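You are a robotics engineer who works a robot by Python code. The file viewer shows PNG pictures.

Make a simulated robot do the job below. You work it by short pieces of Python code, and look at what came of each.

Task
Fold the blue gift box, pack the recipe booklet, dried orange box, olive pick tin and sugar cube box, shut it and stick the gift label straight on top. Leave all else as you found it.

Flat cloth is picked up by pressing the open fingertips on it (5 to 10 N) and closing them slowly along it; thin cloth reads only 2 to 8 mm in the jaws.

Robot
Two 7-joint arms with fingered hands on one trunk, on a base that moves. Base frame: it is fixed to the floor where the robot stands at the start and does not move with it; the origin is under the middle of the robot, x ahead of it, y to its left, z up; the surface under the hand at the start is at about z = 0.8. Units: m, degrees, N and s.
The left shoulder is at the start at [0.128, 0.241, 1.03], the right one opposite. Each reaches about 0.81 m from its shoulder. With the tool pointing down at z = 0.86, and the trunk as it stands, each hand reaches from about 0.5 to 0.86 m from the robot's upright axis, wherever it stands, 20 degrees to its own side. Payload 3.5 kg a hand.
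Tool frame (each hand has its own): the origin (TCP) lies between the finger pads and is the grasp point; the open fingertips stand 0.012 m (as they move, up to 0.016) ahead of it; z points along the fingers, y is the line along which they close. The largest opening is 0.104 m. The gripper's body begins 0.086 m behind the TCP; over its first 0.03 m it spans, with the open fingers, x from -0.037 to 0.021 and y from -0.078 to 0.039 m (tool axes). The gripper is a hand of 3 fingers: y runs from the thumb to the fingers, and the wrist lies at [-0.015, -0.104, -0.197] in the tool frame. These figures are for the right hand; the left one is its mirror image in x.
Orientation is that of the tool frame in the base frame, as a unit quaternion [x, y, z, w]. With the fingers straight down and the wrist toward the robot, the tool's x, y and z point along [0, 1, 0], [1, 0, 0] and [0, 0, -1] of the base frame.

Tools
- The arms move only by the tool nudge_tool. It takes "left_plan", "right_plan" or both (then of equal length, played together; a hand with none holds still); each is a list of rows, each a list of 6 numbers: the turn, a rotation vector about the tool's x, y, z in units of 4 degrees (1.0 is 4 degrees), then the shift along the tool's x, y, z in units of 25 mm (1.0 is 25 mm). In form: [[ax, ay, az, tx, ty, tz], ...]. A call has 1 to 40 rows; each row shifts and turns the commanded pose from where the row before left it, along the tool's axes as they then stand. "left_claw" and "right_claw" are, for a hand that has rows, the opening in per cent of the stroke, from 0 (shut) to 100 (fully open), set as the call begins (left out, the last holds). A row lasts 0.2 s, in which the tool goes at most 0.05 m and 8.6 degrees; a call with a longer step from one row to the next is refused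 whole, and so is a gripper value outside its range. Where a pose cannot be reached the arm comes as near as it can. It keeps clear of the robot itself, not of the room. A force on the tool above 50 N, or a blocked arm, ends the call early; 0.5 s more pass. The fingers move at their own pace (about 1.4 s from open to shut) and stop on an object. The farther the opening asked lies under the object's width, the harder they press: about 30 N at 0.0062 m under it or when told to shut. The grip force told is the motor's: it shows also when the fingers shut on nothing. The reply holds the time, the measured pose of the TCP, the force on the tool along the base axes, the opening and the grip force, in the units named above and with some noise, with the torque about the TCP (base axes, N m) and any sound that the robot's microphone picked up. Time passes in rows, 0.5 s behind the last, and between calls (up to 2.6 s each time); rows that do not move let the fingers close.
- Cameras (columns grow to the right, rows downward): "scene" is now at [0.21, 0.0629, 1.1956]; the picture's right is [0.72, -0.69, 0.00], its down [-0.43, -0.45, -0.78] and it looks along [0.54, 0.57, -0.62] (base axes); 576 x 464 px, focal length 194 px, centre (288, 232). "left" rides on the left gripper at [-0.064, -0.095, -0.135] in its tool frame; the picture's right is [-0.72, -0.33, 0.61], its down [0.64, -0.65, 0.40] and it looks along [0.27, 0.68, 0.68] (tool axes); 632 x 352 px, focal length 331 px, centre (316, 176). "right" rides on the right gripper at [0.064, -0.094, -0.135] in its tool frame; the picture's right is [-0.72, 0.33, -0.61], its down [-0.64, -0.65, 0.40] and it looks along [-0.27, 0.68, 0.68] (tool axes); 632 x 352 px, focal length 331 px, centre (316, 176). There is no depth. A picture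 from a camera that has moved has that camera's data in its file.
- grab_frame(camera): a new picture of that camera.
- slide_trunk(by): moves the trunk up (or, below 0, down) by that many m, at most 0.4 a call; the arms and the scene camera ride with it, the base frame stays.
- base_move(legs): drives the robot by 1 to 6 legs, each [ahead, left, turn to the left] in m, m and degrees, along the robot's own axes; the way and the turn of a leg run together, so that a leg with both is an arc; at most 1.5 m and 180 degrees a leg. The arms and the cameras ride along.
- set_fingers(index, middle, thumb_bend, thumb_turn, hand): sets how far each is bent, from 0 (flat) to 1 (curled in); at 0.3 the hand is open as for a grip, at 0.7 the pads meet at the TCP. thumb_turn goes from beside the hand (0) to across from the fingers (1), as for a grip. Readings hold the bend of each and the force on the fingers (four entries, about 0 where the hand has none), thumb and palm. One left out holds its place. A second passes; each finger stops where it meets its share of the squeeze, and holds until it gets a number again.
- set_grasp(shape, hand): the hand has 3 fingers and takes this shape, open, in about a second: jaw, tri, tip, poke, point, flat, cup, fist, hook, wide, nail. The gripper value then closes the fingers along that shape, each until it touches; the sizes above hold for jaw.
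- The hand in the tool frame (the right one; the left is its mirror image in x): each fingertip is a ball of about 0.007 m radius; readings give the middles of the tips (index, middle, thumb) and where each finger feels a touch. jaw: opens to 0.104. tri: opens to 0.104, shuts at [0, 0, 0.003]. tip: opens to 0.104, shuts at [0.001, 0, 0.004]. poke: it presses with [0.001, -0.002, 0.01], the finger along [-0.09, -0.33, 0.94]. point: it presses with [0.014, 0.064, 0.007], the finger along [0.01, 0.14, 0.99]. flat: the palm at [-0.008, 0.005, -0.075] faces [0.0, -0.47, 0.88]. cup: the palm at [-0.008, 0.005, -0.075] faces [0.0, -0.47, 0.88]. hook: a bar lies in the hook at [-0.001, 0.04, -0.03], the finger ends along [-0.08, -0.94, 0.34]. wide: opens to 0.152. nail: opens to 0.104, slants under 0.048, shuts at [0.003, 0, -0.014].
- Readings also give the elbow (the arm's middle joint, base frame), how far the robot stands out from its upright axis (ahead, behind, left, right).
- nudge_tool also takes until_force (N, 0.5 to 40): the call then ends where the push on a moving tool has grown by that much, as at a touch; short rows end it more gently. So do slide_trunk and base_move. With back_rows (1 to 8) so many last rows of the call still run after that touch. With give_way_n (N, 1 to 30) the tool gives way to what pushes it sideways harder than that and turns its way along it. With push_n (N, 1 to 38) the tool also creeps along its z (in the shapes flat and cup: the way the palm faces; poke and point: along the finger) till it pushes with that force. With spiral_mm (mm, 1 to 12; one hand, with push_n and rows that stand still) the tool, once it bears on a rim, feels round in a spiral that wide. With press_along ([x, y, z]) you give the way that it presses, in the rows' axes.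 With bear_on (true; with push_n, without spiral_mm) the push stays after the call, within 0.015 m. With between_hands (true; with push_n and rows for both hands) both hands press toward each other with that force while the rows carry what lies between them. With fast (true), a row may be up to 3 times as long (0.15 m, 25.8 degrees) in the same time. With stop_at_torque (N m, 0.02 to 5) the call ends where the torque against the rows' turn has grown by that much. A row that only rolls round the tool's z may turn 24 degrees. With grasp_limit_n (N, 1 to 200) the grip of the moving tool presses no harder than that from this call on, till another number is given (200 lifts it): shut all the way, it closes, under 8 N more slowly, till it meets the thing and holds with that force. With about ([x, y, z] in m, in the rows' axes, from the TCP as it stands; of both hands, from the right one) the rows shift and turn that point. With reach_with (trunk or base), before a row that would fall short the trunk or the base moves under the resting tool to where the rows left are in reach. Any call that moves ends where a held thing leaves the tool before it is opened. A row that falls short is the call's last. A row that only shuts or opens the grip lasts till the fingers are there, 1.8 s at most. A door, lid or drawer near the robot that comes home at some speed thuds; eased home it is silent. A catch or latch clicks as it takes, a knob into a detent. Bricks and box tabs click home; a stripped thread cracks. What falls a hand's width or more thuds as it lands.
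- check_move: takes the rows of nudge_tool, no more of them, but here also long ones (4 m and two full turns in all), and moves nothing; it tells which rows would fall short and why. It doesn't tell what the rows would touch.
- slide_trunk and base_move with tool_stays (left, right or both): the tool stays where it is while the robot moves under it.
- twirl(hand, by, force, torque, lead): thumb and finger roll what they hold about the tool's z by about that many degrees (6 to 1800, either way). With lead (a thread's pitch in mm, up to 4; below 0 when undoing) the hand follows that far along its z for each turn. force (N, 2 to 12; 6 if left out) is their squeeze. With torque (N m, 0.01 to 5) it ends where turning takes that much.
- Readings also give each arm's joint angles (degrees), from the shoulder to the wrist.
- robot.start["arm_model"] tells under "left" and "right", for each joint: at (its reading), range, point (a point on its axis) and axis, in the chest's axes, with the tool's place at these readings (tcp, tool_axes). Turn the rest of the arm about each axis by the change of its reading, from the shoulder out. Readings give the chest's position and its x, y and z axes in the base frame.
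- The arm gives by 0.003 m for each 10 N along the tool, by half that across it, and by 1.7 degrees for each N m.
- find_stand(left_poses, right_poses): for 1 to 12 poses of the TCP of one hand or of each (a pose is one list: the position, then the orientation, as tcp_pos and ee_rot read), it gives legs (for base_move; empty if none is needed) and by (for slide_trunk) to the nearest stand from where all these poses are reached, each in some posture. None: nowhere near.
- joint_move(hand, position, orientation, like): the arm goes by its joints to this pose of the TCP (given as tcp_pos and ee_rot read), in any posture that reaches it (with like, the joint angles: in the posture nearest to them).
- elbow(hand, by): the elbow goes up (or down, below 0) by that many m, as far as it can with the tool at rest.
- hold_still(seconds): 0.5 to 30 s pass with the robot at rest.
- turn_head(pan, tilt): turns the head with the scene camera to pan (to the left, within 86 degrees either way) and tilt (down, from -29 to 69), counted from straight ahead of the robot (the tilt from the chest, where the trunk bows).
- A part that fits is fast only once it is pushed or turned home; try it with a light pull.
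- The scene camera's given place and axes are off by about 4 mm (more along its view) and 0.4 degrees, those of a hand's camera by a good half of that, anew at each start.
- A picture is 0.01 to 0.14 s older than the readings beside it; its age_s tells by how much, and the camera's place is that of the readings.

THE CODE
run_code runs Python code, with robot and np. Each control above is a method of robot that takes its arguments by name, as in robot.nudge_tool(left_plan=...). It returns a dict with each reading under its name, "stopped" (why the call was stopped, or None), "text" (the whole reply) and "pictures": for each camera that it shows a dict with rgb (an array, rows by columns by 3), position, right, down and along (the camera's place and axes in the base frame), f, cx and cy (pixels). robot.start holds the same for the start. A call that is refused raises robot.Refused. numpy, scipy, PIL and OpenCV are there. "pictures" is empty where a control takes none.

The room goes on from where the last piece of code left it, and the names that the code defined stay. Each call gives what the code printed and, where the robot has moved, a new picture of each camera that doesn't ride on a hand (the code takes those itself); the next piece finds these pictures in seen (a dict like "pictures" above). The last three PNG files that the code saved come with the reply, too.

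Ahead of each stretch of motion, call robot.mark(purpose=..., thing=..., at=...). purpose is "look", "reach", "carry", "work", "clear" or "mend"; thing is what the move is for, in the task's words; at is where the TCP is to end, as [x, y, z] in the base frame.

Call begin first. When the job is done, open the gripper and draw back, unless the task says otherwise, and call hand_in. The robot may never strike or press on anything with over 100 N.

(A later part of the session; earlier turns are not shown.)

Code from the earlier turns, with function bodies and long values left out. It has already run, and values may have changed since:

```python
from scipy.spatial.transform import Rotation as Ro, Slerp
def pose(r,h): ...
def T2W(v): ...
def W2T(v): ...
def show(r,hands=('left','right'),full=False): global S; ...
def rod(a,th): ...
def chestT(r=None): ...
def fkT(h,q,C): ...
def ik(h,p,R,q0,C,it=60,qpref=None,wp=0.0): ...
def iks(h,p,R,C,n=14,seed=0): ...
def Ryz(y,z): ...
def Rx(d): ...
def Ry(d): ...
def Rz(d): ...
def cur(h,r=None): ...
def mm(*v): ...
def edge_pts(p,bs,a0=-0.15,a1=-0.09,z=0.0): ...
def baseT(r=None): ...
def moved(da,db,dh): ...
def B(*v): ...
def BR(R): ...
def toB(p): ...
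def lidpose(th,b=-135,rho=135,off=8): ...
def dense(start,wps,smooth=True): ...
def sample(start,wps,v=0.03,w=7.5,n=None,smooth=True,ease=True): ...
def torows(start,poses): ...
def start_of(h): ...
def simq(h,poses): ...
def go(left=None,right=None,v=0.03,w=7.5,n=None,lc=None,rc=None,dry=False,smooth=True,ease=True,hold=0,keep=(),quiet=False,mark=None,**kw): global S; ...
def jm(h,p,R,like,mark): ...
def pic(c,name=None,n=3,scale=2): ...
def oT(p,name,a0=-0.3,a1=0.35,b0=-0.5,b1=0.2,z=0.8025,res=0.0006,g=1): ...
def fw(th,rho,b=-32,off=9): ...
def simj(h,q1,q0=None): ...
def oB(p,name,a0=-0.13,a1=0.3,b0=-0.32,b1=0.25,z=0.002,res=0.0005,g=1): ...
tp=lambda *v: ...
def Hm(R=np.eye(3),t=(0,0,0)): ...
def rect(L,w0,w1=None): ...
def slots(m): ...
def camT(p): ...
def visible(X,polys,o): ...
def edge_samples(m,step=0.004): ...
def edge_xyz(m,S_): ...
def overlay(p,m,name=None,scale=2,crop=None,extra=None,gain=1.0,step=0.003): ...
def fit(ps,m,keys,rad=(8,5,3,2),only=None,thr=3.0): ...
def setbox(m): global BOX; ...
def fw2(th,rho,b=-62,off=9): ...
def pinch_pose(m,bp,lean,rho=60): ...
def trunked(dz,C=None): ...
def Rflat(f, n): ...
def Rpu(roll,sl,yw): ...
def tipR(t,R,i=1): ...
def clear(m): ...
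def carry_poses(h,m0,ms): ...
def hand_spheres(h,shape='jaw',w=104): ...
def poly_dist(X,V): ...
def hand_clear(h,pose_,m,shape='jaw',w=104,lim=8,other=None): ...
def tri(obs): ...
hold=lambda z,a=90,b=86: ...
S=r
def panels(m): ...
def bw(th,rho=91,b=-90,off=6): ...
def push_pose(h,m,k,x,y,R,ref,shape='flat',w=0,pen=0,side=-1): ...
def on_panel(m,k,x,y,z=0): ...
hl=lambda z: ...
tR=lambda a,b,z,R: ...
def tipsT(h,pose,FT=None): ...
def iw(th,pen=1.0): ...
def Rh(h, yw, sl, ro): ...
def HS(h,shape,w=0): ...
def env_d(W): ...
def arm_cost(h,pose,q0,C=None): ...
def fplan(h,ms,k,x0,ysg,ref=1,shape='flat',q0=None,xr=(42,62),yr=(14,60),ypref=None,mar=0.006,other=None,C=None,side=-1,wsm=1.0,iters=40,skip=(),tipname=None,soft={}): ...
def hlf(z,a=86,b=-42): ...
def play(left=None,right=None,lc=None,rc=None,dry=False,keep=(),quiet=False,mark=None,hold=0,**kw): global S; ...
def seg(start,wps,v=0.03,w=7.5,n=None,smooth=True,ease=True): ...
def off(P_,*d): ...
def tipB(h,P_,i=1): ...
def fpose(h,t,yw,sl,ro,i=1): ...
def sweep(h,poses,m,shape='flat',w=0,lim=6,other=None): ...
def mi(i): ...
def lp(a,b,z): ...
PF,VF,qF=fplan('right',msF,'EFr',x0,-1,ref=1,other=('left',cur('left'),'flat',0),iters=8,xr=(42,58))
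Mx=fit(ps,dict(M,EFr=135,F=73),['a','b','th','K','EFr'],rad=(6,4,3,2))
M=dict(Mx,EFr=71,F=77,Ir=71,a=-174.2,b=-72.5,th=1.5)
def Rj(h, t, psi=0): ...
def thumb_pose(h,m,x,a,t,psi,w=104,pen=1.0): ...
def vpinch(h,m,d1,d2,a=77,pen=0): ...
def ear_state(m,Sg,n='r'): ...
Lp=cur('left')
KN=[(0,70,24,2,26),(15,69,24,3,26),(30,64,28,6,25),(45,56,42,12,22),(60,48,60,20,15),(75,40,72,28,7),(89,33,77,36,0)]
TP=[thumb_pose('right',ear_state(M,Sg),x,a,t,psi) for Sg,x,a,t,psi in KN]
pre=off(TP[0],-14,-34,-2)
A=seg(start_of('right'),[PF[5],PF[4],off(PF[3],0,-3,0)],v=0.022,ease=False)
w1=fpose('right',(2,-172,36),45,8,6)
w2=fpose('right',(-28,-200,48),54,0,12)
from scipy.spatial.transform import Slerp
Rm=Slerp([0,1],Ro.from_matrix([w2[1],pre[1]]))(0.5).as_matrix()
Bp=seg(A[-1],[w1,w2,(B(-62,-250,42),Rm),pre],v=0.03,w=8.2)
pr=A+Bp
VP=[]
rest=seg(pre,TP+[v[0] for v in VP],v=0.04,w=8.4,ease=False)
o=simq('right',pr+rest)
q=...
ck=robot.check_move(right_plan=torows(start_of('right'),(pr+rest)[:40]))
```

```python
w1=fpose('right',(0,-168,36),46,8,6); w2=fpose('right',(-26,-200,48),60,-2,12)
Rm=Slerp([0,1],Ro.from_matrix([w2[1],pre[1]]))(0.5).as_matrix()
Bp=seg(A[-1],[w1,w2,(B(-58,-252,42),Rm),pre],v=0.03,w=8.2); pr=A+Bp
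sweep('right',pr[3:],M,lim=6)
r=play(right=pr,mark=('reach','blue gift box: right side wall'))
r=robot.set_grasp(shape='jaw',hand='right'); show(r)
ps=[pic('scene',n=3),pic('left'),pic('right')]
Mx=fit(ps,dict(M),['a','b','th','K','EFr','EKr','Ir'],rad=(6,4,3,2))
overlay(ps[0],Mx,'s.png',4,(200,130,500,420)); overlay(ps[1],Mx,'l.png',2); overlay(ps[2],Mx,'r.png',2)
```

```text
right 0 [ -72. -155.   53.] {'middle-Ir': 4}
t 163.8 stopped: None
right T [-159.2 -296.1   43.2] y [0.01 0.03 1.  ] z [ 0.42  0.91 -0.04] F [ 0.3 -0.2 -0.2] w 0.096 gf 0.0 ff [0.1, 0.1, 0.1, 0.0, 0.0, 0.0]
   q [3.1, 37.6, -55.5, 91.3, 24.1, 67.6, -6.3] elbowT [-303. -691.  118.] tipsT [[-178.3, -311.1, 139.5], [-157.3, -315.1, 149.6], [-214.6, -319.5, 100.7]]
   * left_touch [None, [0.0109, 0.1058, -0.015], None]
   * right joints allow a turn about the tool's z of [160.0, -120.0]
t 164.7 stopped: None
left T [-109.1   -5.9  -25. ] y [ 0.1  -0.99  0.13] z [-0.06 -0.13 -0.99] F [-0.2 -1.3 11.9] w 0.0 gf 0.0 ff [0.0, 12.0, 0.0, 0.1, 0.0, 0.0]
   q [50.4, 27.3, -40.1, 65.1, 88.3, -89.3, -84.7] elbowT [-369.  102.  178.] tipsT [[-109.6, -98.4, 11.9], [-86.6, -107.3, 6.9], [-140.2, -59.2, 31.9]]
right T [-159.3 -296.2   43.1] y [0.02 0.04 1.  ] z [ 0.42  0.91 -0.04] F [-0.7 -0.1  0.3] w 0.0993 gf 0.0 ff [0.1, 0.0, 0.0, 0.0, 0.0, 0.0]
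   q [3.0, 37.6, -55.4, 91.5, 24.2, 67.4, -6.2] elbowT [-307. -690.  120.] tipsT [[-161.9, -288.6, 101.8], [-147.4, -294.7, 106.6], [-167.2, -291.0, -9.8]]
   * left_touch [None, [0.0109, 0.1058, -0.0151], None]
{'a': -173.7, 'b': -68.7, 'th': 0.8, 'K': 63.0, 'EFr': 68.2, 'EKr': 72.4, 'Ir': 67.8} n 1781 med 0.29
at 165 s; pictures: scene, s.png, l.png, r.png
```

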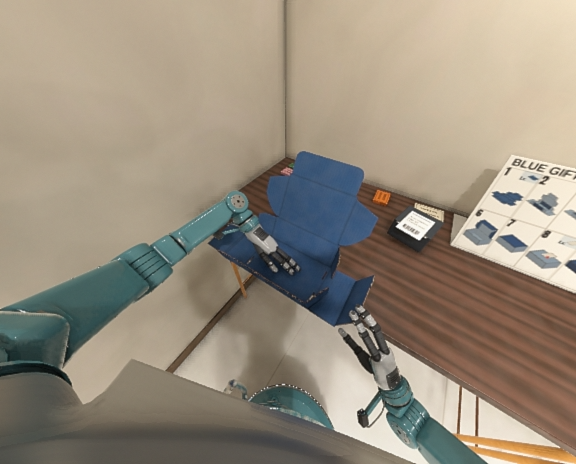

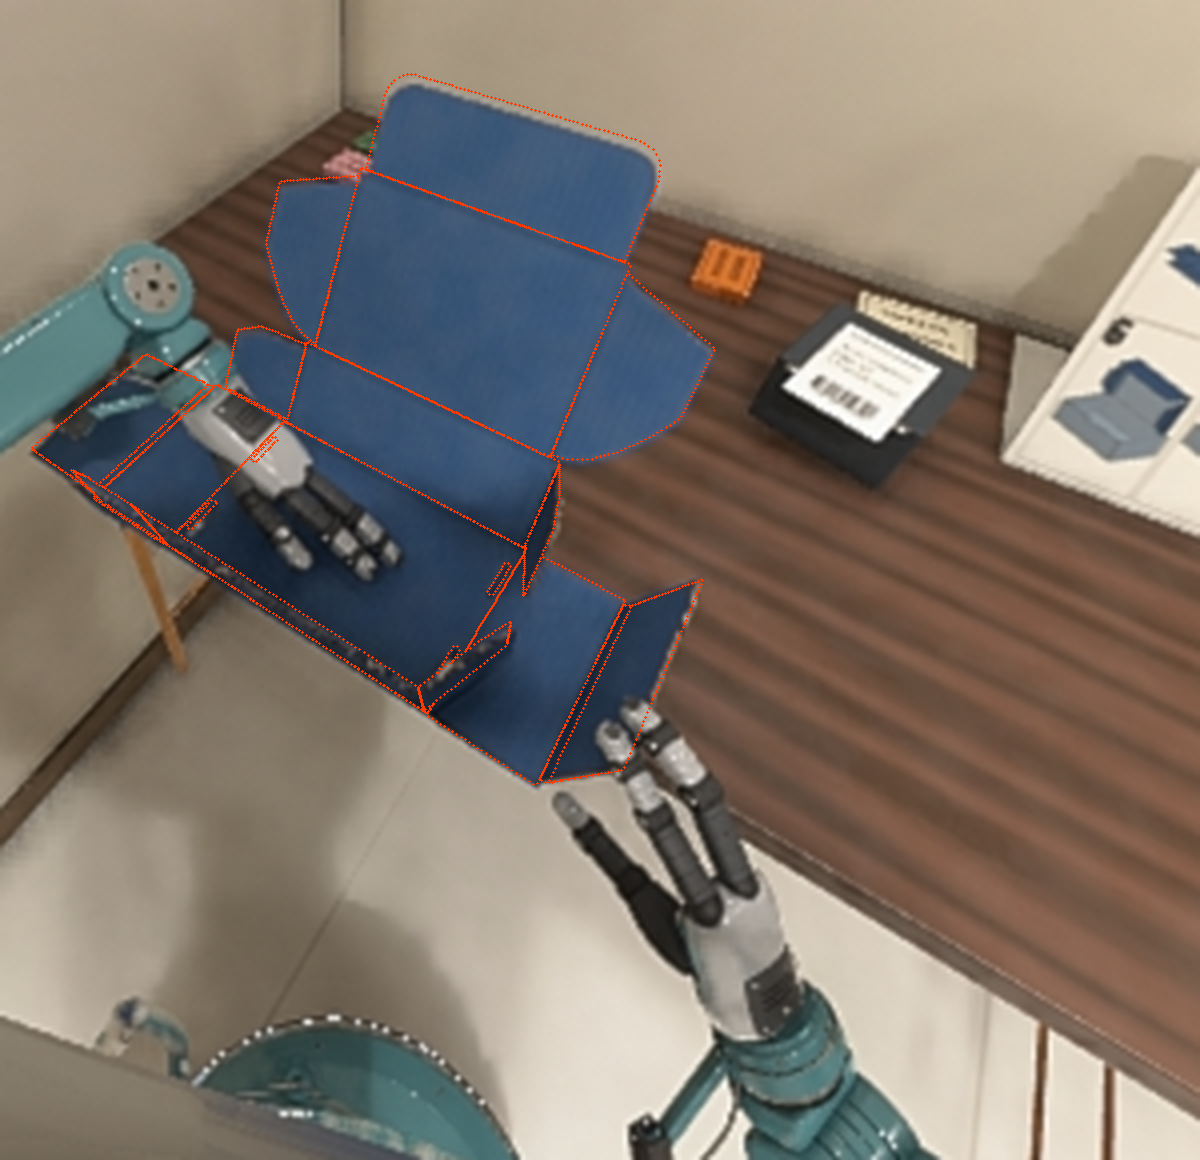

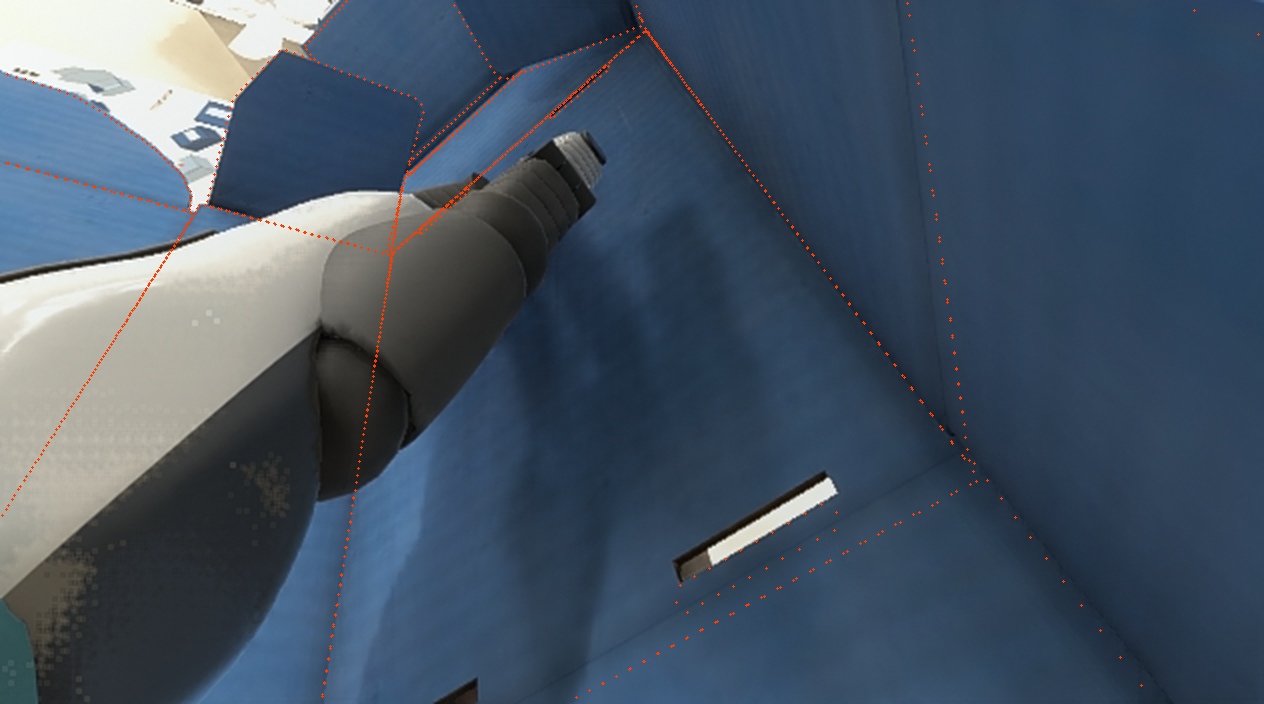

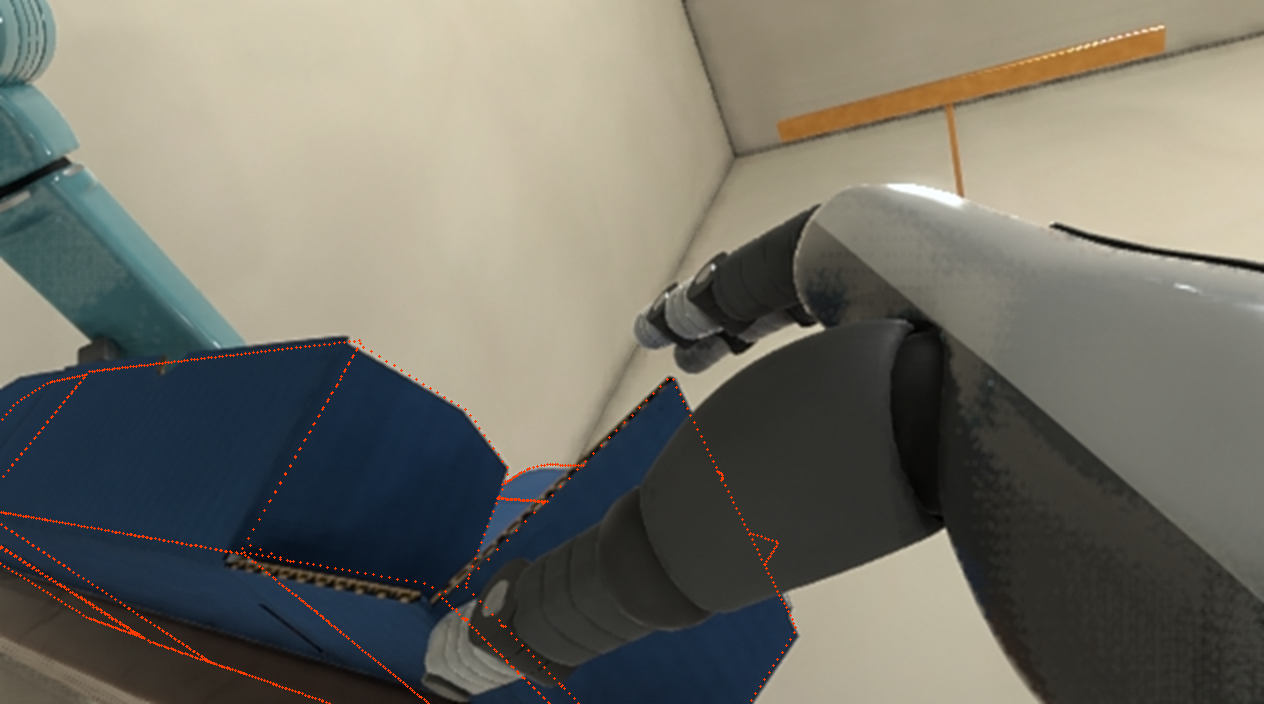

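```python
M.update(a=-174.2,b=-72.0,th=1.4,EFr=69,EKr=73,Ir=69); setbox(M)
TP=[thumb_pose('right',ear_state(M,Sg),x,a,t,psi) for Sg,x,a,t,psi in KN]
pr=seg(start_of('right'),[off(TP[0],-5,-12,-5),off(TP[0],0,0,-4)],v=0.015,ease=False)
pr+=seg(pr[-1],TP[:4],v=0.012,w=5)
r=play(right=pr,rc=100,keep=('right',),mark=('work','blue gift box: raise right side wall'))
show(r,('left',))
ps=[pic('scene',n=3),pic('left'),pic('right')]
Mx=fit(ps,dict(M,Sr=44),['Sr','Ir','EFr','EKr'],rad=(8,5,3,2))
overlay(ps[0],Mx,'s.png',4,(200,130,500,420)); overlay(ps[1],Mx,'l.png',2); overlay(ps[2],Mx,'r.png',2)
```

```text
t 167.4 stopped: None
right T [-124.5 -224.9   96.9] y [0.07 0.2  0.98] z [ 0.34  0.92 -0.21] F [-1.7 -2.7 -1.9] w 0.0992 gf 0.1 ff [0.1, 0.0, 0.0, 0.1, 2.7, 0.1]
   q [11.3, 38.5, -54.2, 107.1, 30.7, 38.4, -7.0] elbowT [-267. -683.  125.] tipsT [[-125.1, -209.9, 153.4], [-109.3, -213.5, 153.6], [-129.3, -234.2, 38.2]]
   * left_touch [None, [0.0105, 0.105, -0.0147], None]
   * right_touch [None, None, [0.0015, -0.0551, 0.0046]]
   * right joints allow a turn about the tool's z of [70.0, -130.0]
t 167.4 stopped: None
left T [-109.1   -5.8  -25. ] y [ 0.1  -0.99  0.13] z [-0.06 -0.13 -0.99] F [-1.5 -1.6 12.2] w 0.0 gf 0.0 ff [0.1, 11.8, 0.0, 0.0, 0.0, 0.0]
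   q [50.4, 27.3, -40.1, 65.0, 88.3, -89.3, -84.7] elbowT [-369.  102.  178.] tipsT [[-109.6, -98.3, 11.9], [-86.6, -107.2, 6.9], [-140.1, -59.1, 31.9]]
   * left_touch [None, [0.0105, 0.105, -0.0147], None]
   * right_touch [None, None, [0.0015, -0.0551, 0.0046]]
   * right joints allow a turn about the tool's z of [70.0, -130.0]
{'Sr': 45.8, 'Ir': 68.5, 'EFr': 68.6, 'EKr': 74.1} n 1497 med 0.3
at 167 s; pictures: scene, s.png, l.png, r.png
```

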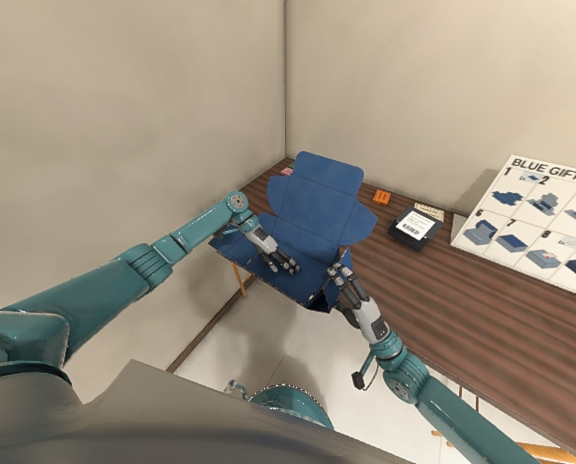

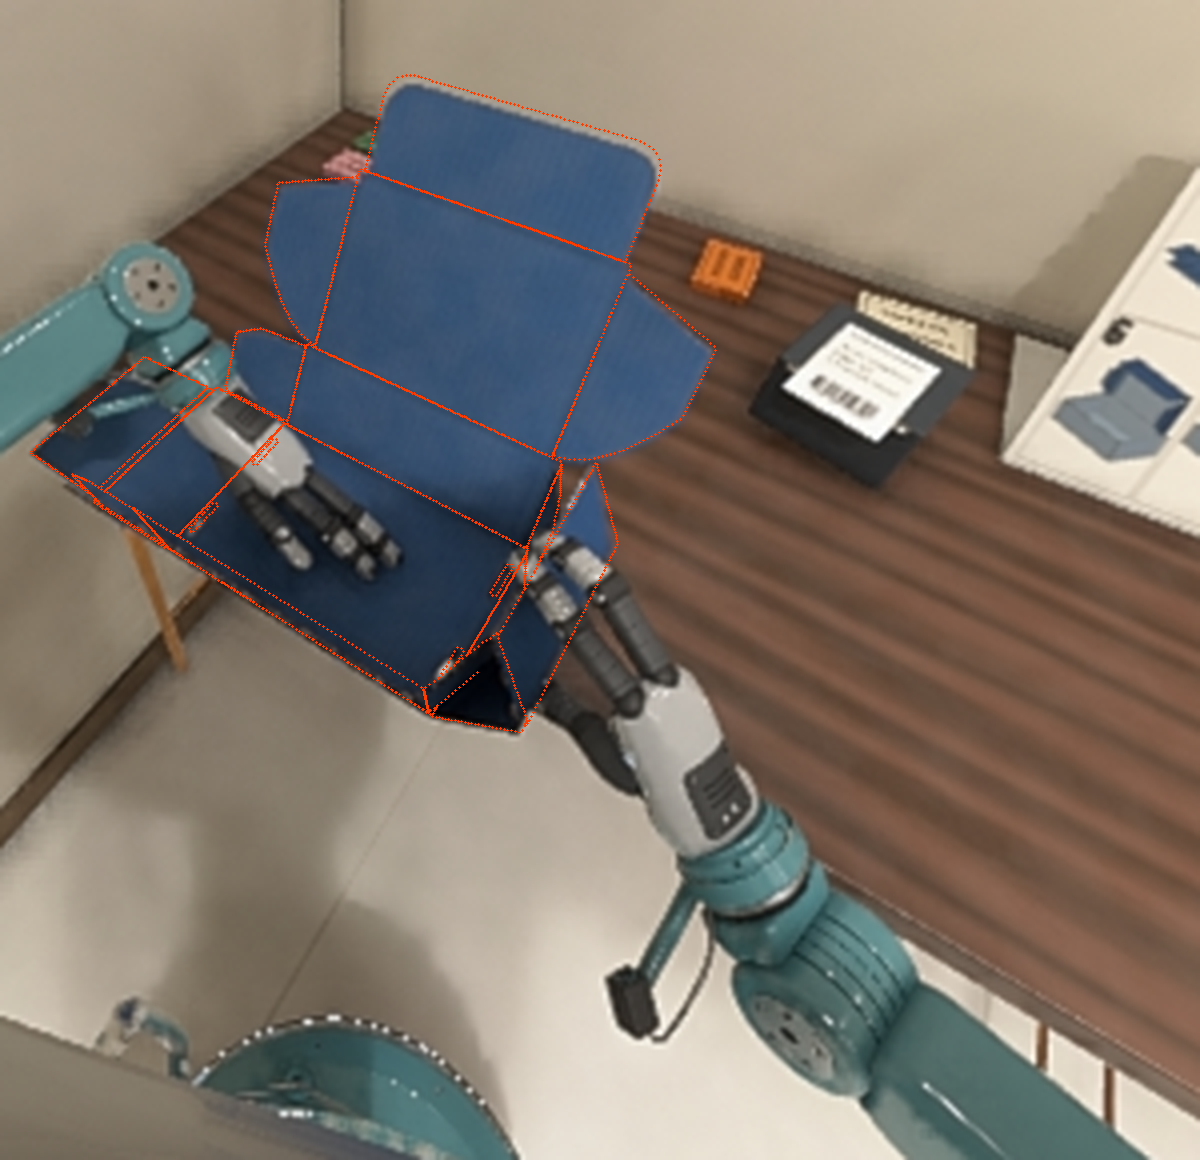

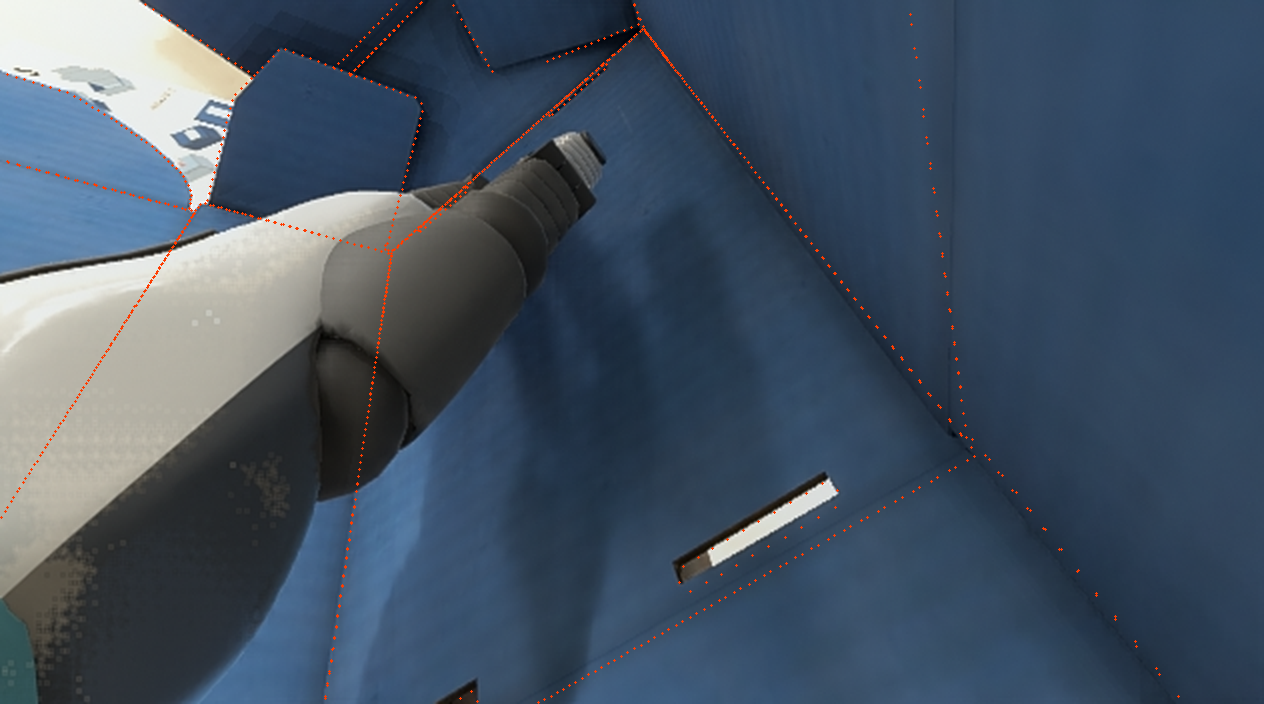

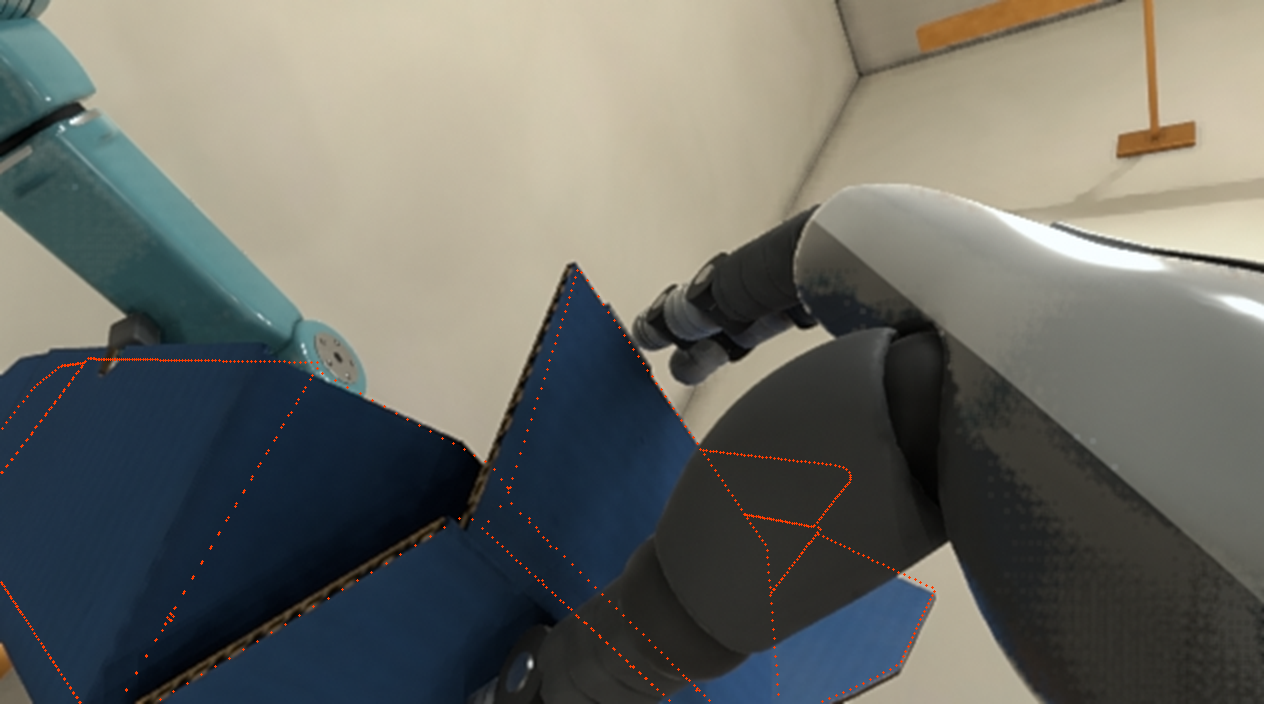

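```python
pr=seg(start_of('right'),TP[4:],v=0.012,w=5)
r=play(right=pr,keep=('right',),mark=('work','blue gift box: raise right side wall'))
show(r,('left',))
ps=[pic('scene',n=3),pic('left'),pic('right')]
Mx=fit(ps,dict(M,Sr=86,EFr=88,EKr=88,F=70),['Sr','Ir','EFr','EKr','K','F'],rad=(10,5,3,2))
overlay(ps[0],Mx,'s.png',4,(200,130,500,420)); overlay(ps[1],Mx,'l.png',2,gain=1.4); overlay(ps[2],Mx,'r.png',2,gain=1.4)
```

```text
t 169.5 stopped: None
right T [ -92.4 -165.7   85.8] y [-0.01  0.59  0.81] z [-0.02  0.81 -0.59] F [-2.1 -4.9  1.4] w 0.0941 gf 0.0 ff [0.1, 0.6, 0.0, 0.0, 4.4, 0.0]
   q [54.4, 42.4, -83.1, 102.9, 25.5, 17.6, 26.3] elbowT [-127. -647.  207.] tipsT [[-98.7, -130.1, 131.8], [-82.1, -126.2, 131.8], [-92.9, -198.3, 38.7]]
   * left_touch [None, [0.0112, 0.1054, -0.0147], None]
   * right_touch [None, [-0.011, 0.0576, 0.01], [0.001, -0.0523, 0.0059]]
   * right joints allow a turn about the tool's z of [70.0, -240.0]
t 169.5 stopped: None
left T [-109.1   -5.5  -24.9] y [ 0.1  -0.99  0.13] z [-0.06 -0.13 -0.99] F [-0.1 -0.5 11.8] w 0.0 gf 0.1 ff [0.0, 12.1, 0.1, 0.0, 0.1, 0.0]
   q [50.4, 27.3, -40.0, 65.0, 88.3, -89.3, -84.7] elbowT [-369.  102.  178.] tipsT [[-109.6, -98.0, 12.0], [-86.6, -106.9, 7.0], [-140.1, -58.8, 32.0]]
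   * left_touch [None, [0.0112, 0.1054, -0.0147], None]
   * right_touch [None, [-0.011, 0.0576, 0.01], [0.001, -0.0523, 0.0059]]
   * right joints allow a turn about the tool's z of [70.0, -240.0]
{'Sr': 84.2, 'Ir': 66.9, 'EFr': 99.5, 'EKr': 102.3, 'K': 62.6, 'F': 70.6} n 1556 med 0.26
at 172 s; pictures: scene, s.png, l.png, r.png
```

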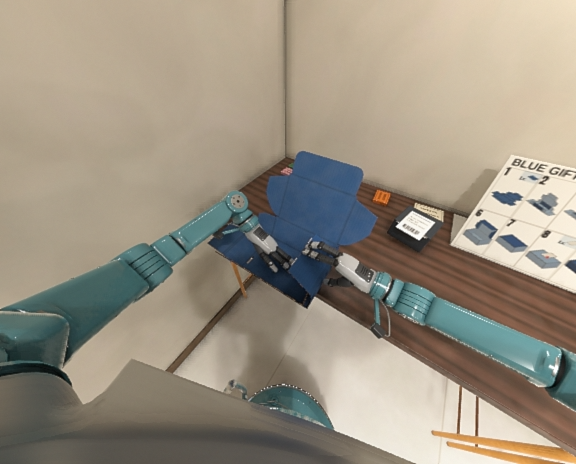

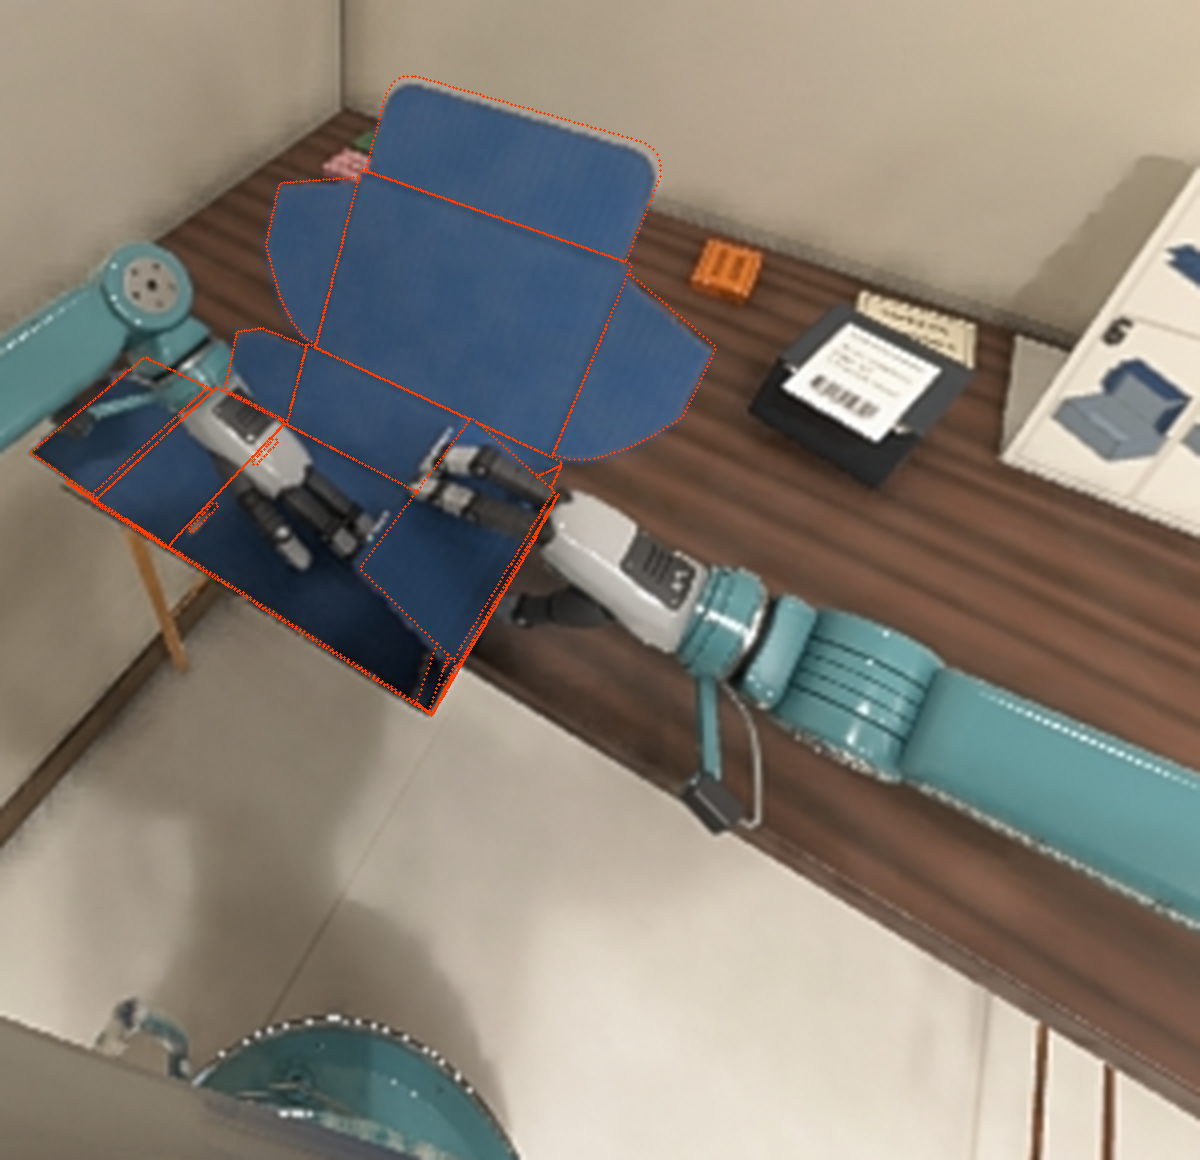

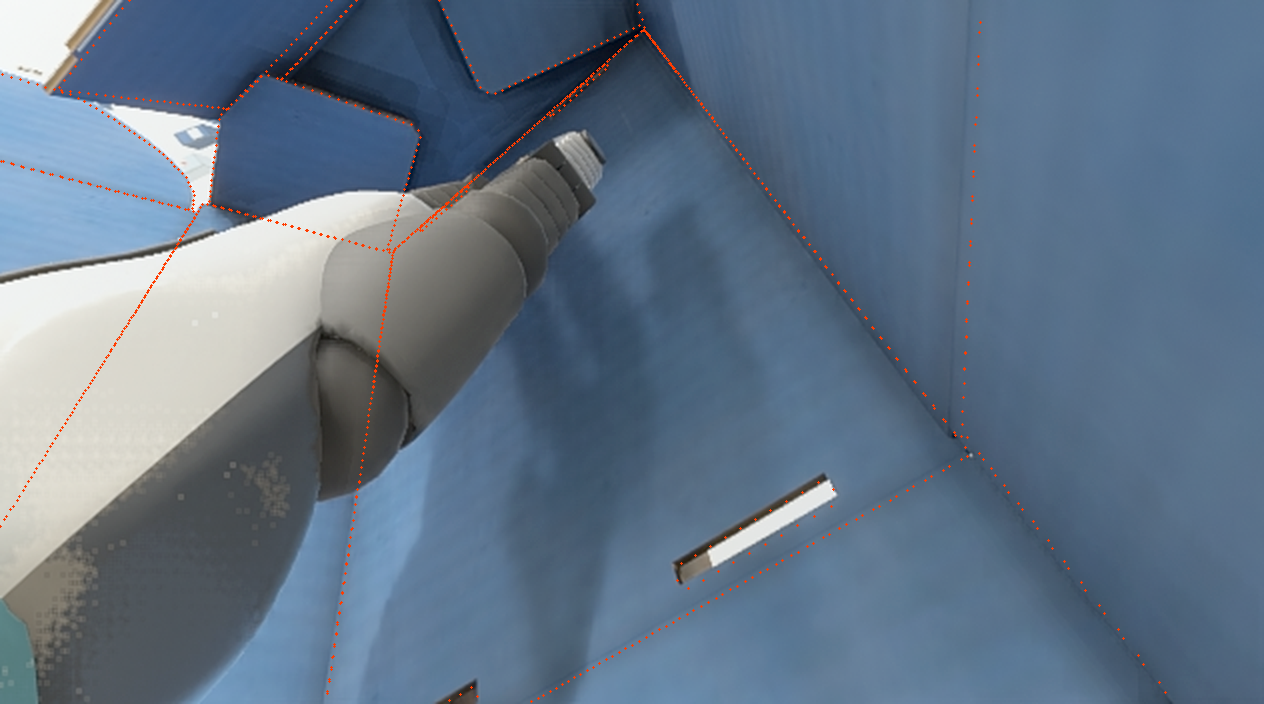

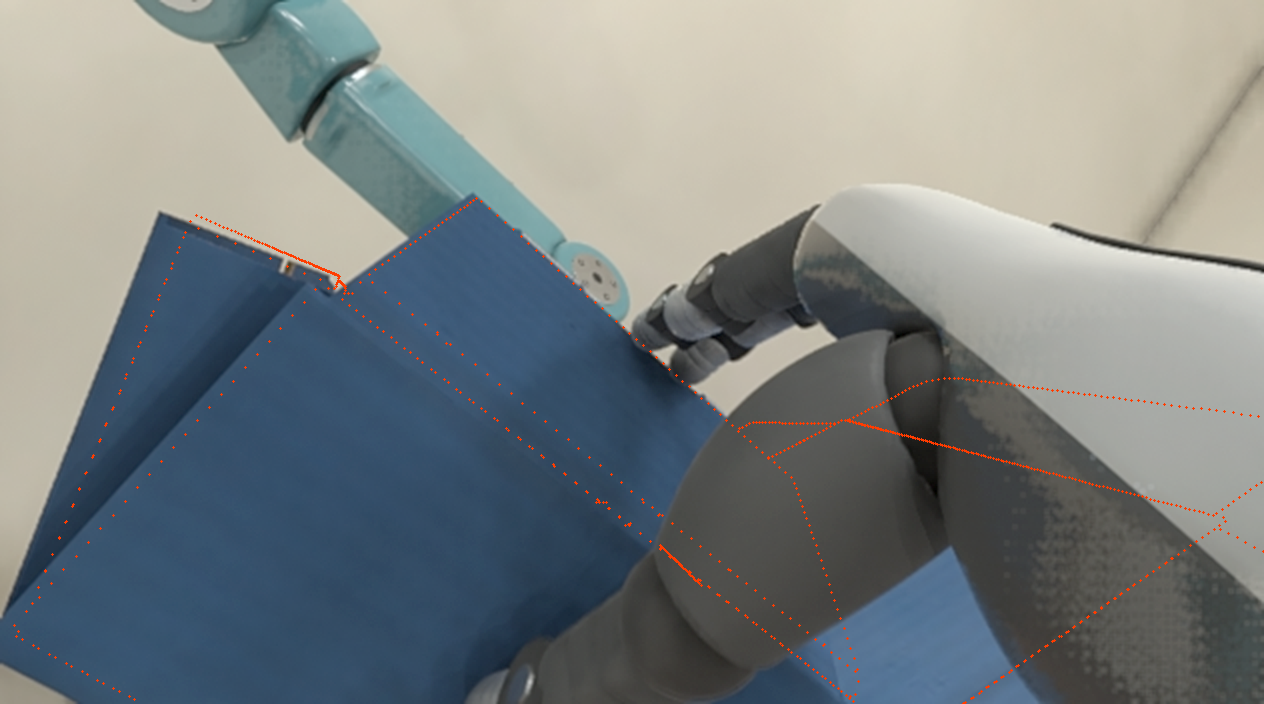

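```python
def vp(ph,h='right',S_=89):
    n='r' if h=='right' else 'l'
    m_=dict(M,**{'S'+n:S_,'I'+n:ph}); d1=np.interp(ph,[70,110,180],[46,48,55]); d2=np.interp(ph,[70,110,180],[58,52,54]); return vpinch(h,m_,d1,d2)
for ph in [75,90,105,120,150,180]: P_,w,t=vp(ph); print(ph,np.round(toB(P_[0])),round(w),round(t))
P1,w1_,_=vp(105)
pr=seg(start_of('right'),[vp(85)[0],P1],n=4,ease=False)
r=play(right=pr,rc=round(w1_/1.04),keep=('right',),grasp_limit_n=14,mark=('work','blue gift box: roll right inner wall over'))
show(r,('left',))
ps=[pic('scene',n=3),pic('left'),pic('right')]
Mx=fit(ps,dict(M,Sr=86,EFr=100,EKr=100,F=82,K=80,Ir=100),['Sr','Ir','EFr','EKr','K','F'],rad=(14,8,5,3,2))
overlay(ps[0],Mx,'s.png',4,(200,130,500,420)); overlay(ps[1],Mx,'l.png',2,gain=1.4); overlay(ps[2],Mx,'r.png',2,gain=1.4)
```

```text
75 [ 77. -98.  74.] 84 41
90 [ 77. -97.  66.] 76 48
105 [ 77. -97.  59.] 66 55
120 [ 77. -98.  52.] 57 61
150 [  77. -105.   38.] 35 75
180 [  77. -117.   30.] 9 87
t 175.1 stopped: None
right T [ -92.9 -162.6   69.2] y [-0.02  0.8   0.6 ] z [-0.01  0.6  -0.8 ] F [ 0.2  3.8 12.7] w 0.0805 gf 6.8 ff [6.5, 5.3, 0.0, 0.0, 1.0, 0.0]
   q [70.2, 41.8, -96.0, 108.0, 27.0, 0.2, 33.7] elbowT [ -89. -629.  254.] tipsT [[-100.3, -119.8, 97.7], [-82.9, -117.2, 98.8], [-91.2, -190.0, 44.3]]
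   * left_touch [None, [0.011, 0.1062, -0.0163], None]
   * right_touch [[0.0062, 0.0488, 0.0069], [-0.0105, 0.0551, 0.0111], [-0.0003, -0.0316, 0.0096]]
   * right joints allow a turn about the tool's z of [110.0, -270.0]
t 175.1 stopped: None
left T [-109.3   -4.4  -24.6] y [ 0.1  -0.99  0.13] z [-0.06 -0.13 -0.99] F [-0.2  0.9 11.1] w 0.0 gf 0.1 ff [0.1, 11.5, 0.1, 0.1, 0.0, 0.0]
   q [50.4, 27.3, -40.1, 64.9, 88.2, -89.2, -84.7] elbowT [-369.  102.  178.] tipsT [[-109.3, -97.0, 12.1], [-86.6, -106.1, 7.2], [-140.1, -58.0, 32.2]]
   * left_touch [None, [0.011, 0.1062, -0.0163], None]
   * right_touch [[0.0062, 0.0488, 0.0069], [-0.0105, 0.0551, 0.0111], [-0.0003, -0.0316, 0.0096]]
   * right joints allow a turn about the tool's z of [110.0, -270.0]
{'Sr': 83.6, 'Ir': 96.2, 'EFr': 89.9, 'EKr': 106.8, 'K': 73.8, 'F': 87.5} n 1180 med 0.36
at 175 s; pictures: scene, s.png, l.png, r.png
```

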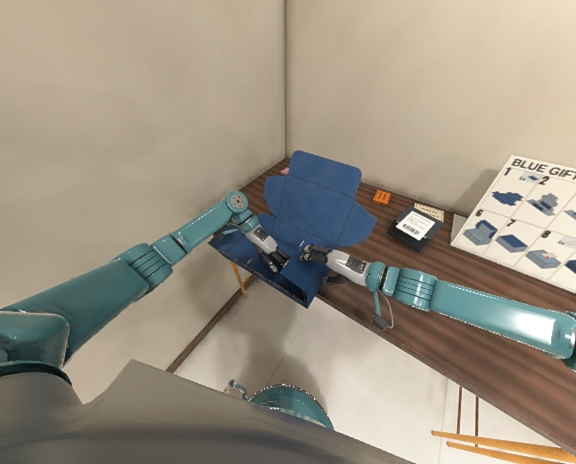

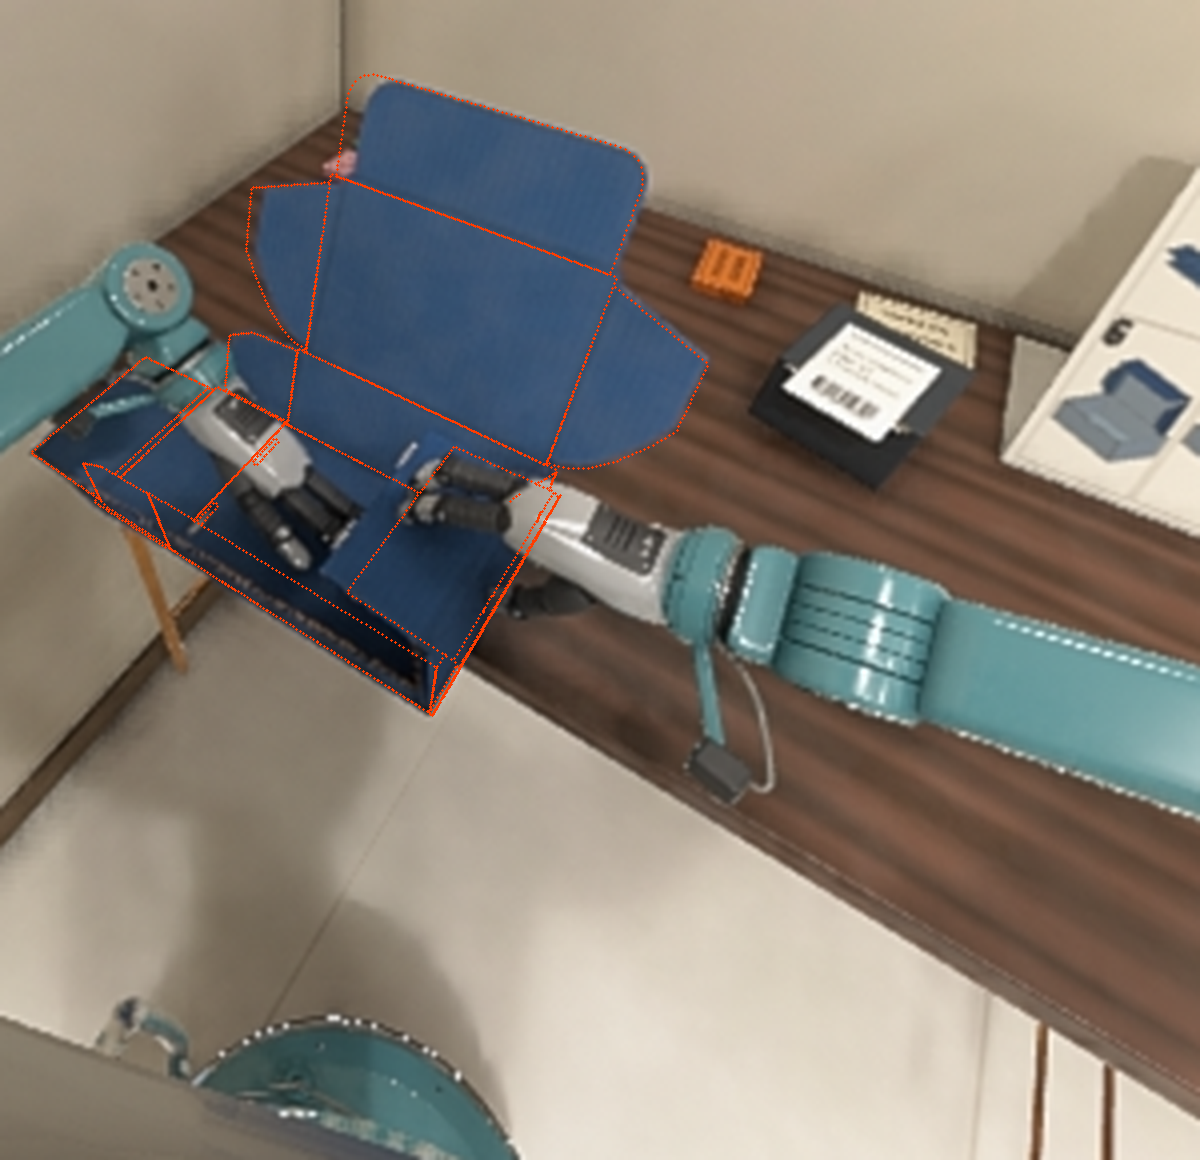

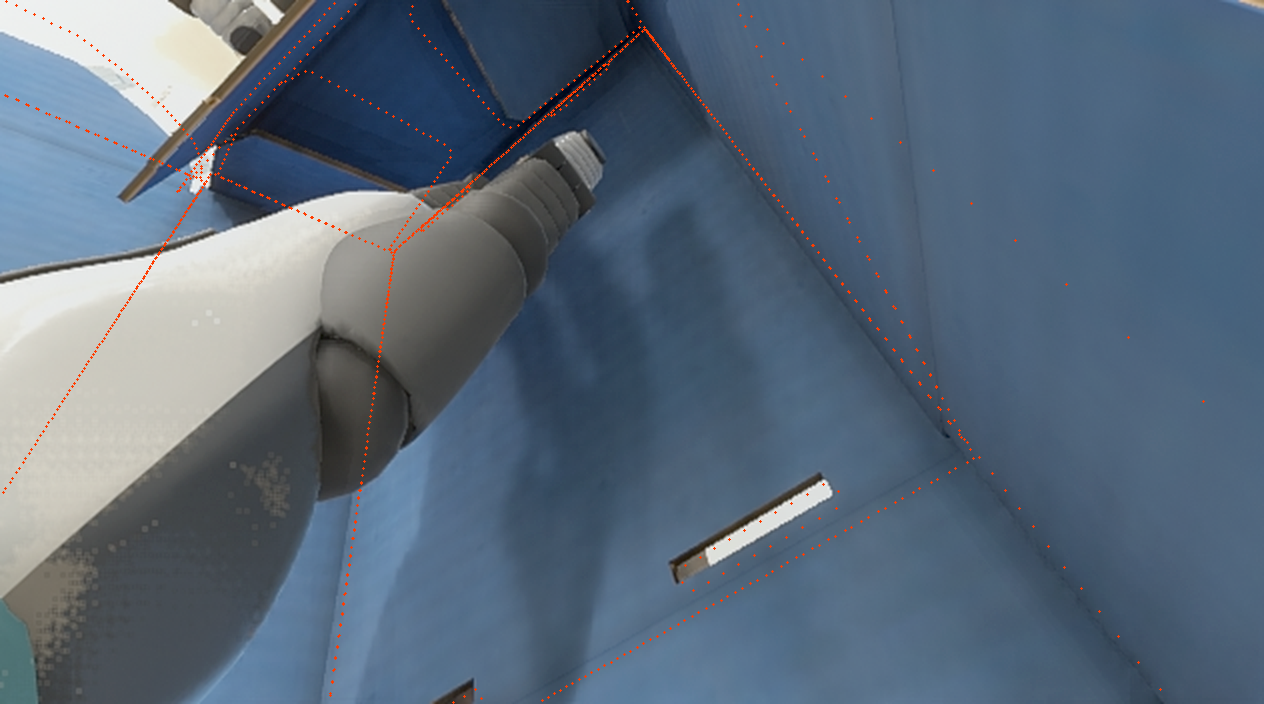

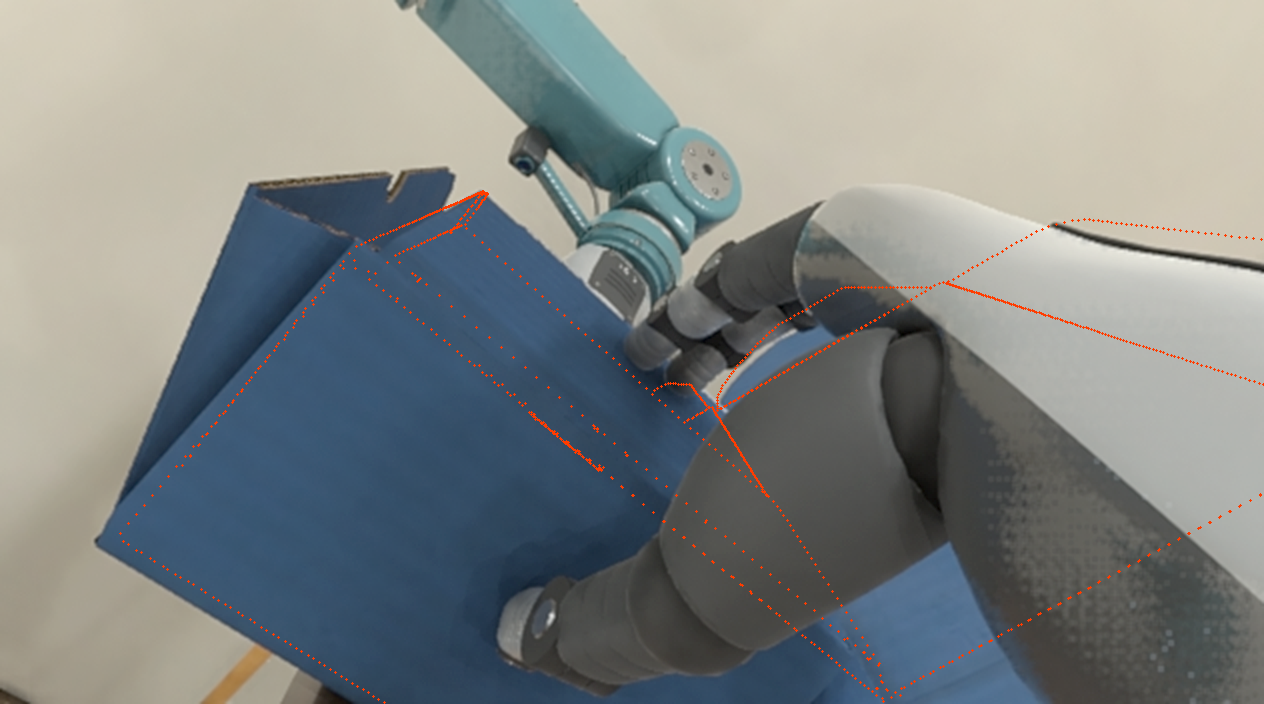

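```python
Mx=fit(ps,dict(M,Sr=92,EFr=108,EKr=128,F=73,K=69,Ir=82),['b','Sr','Ir','EFr','EKr','K','F'],rad=(8,5,3,2))
overlay(ps[0],Mx,'s.png',4,(200,130,500,420)); overlay(ps[1],Mx,'l.png',2,gain=1.4); overlay(ps[2],Mx,'r.png',2,gain=1.4)
```

```text
{'b': -70.9, 'Sr': 83.5, 'Ir': 90.9, 'EFr': 116.7, 'EKr': 130.2, 'K': 69.0, 'F': 73.9} n 1348 med 0.31
at 175 s; pictures: s.png, l.png, r.png
```

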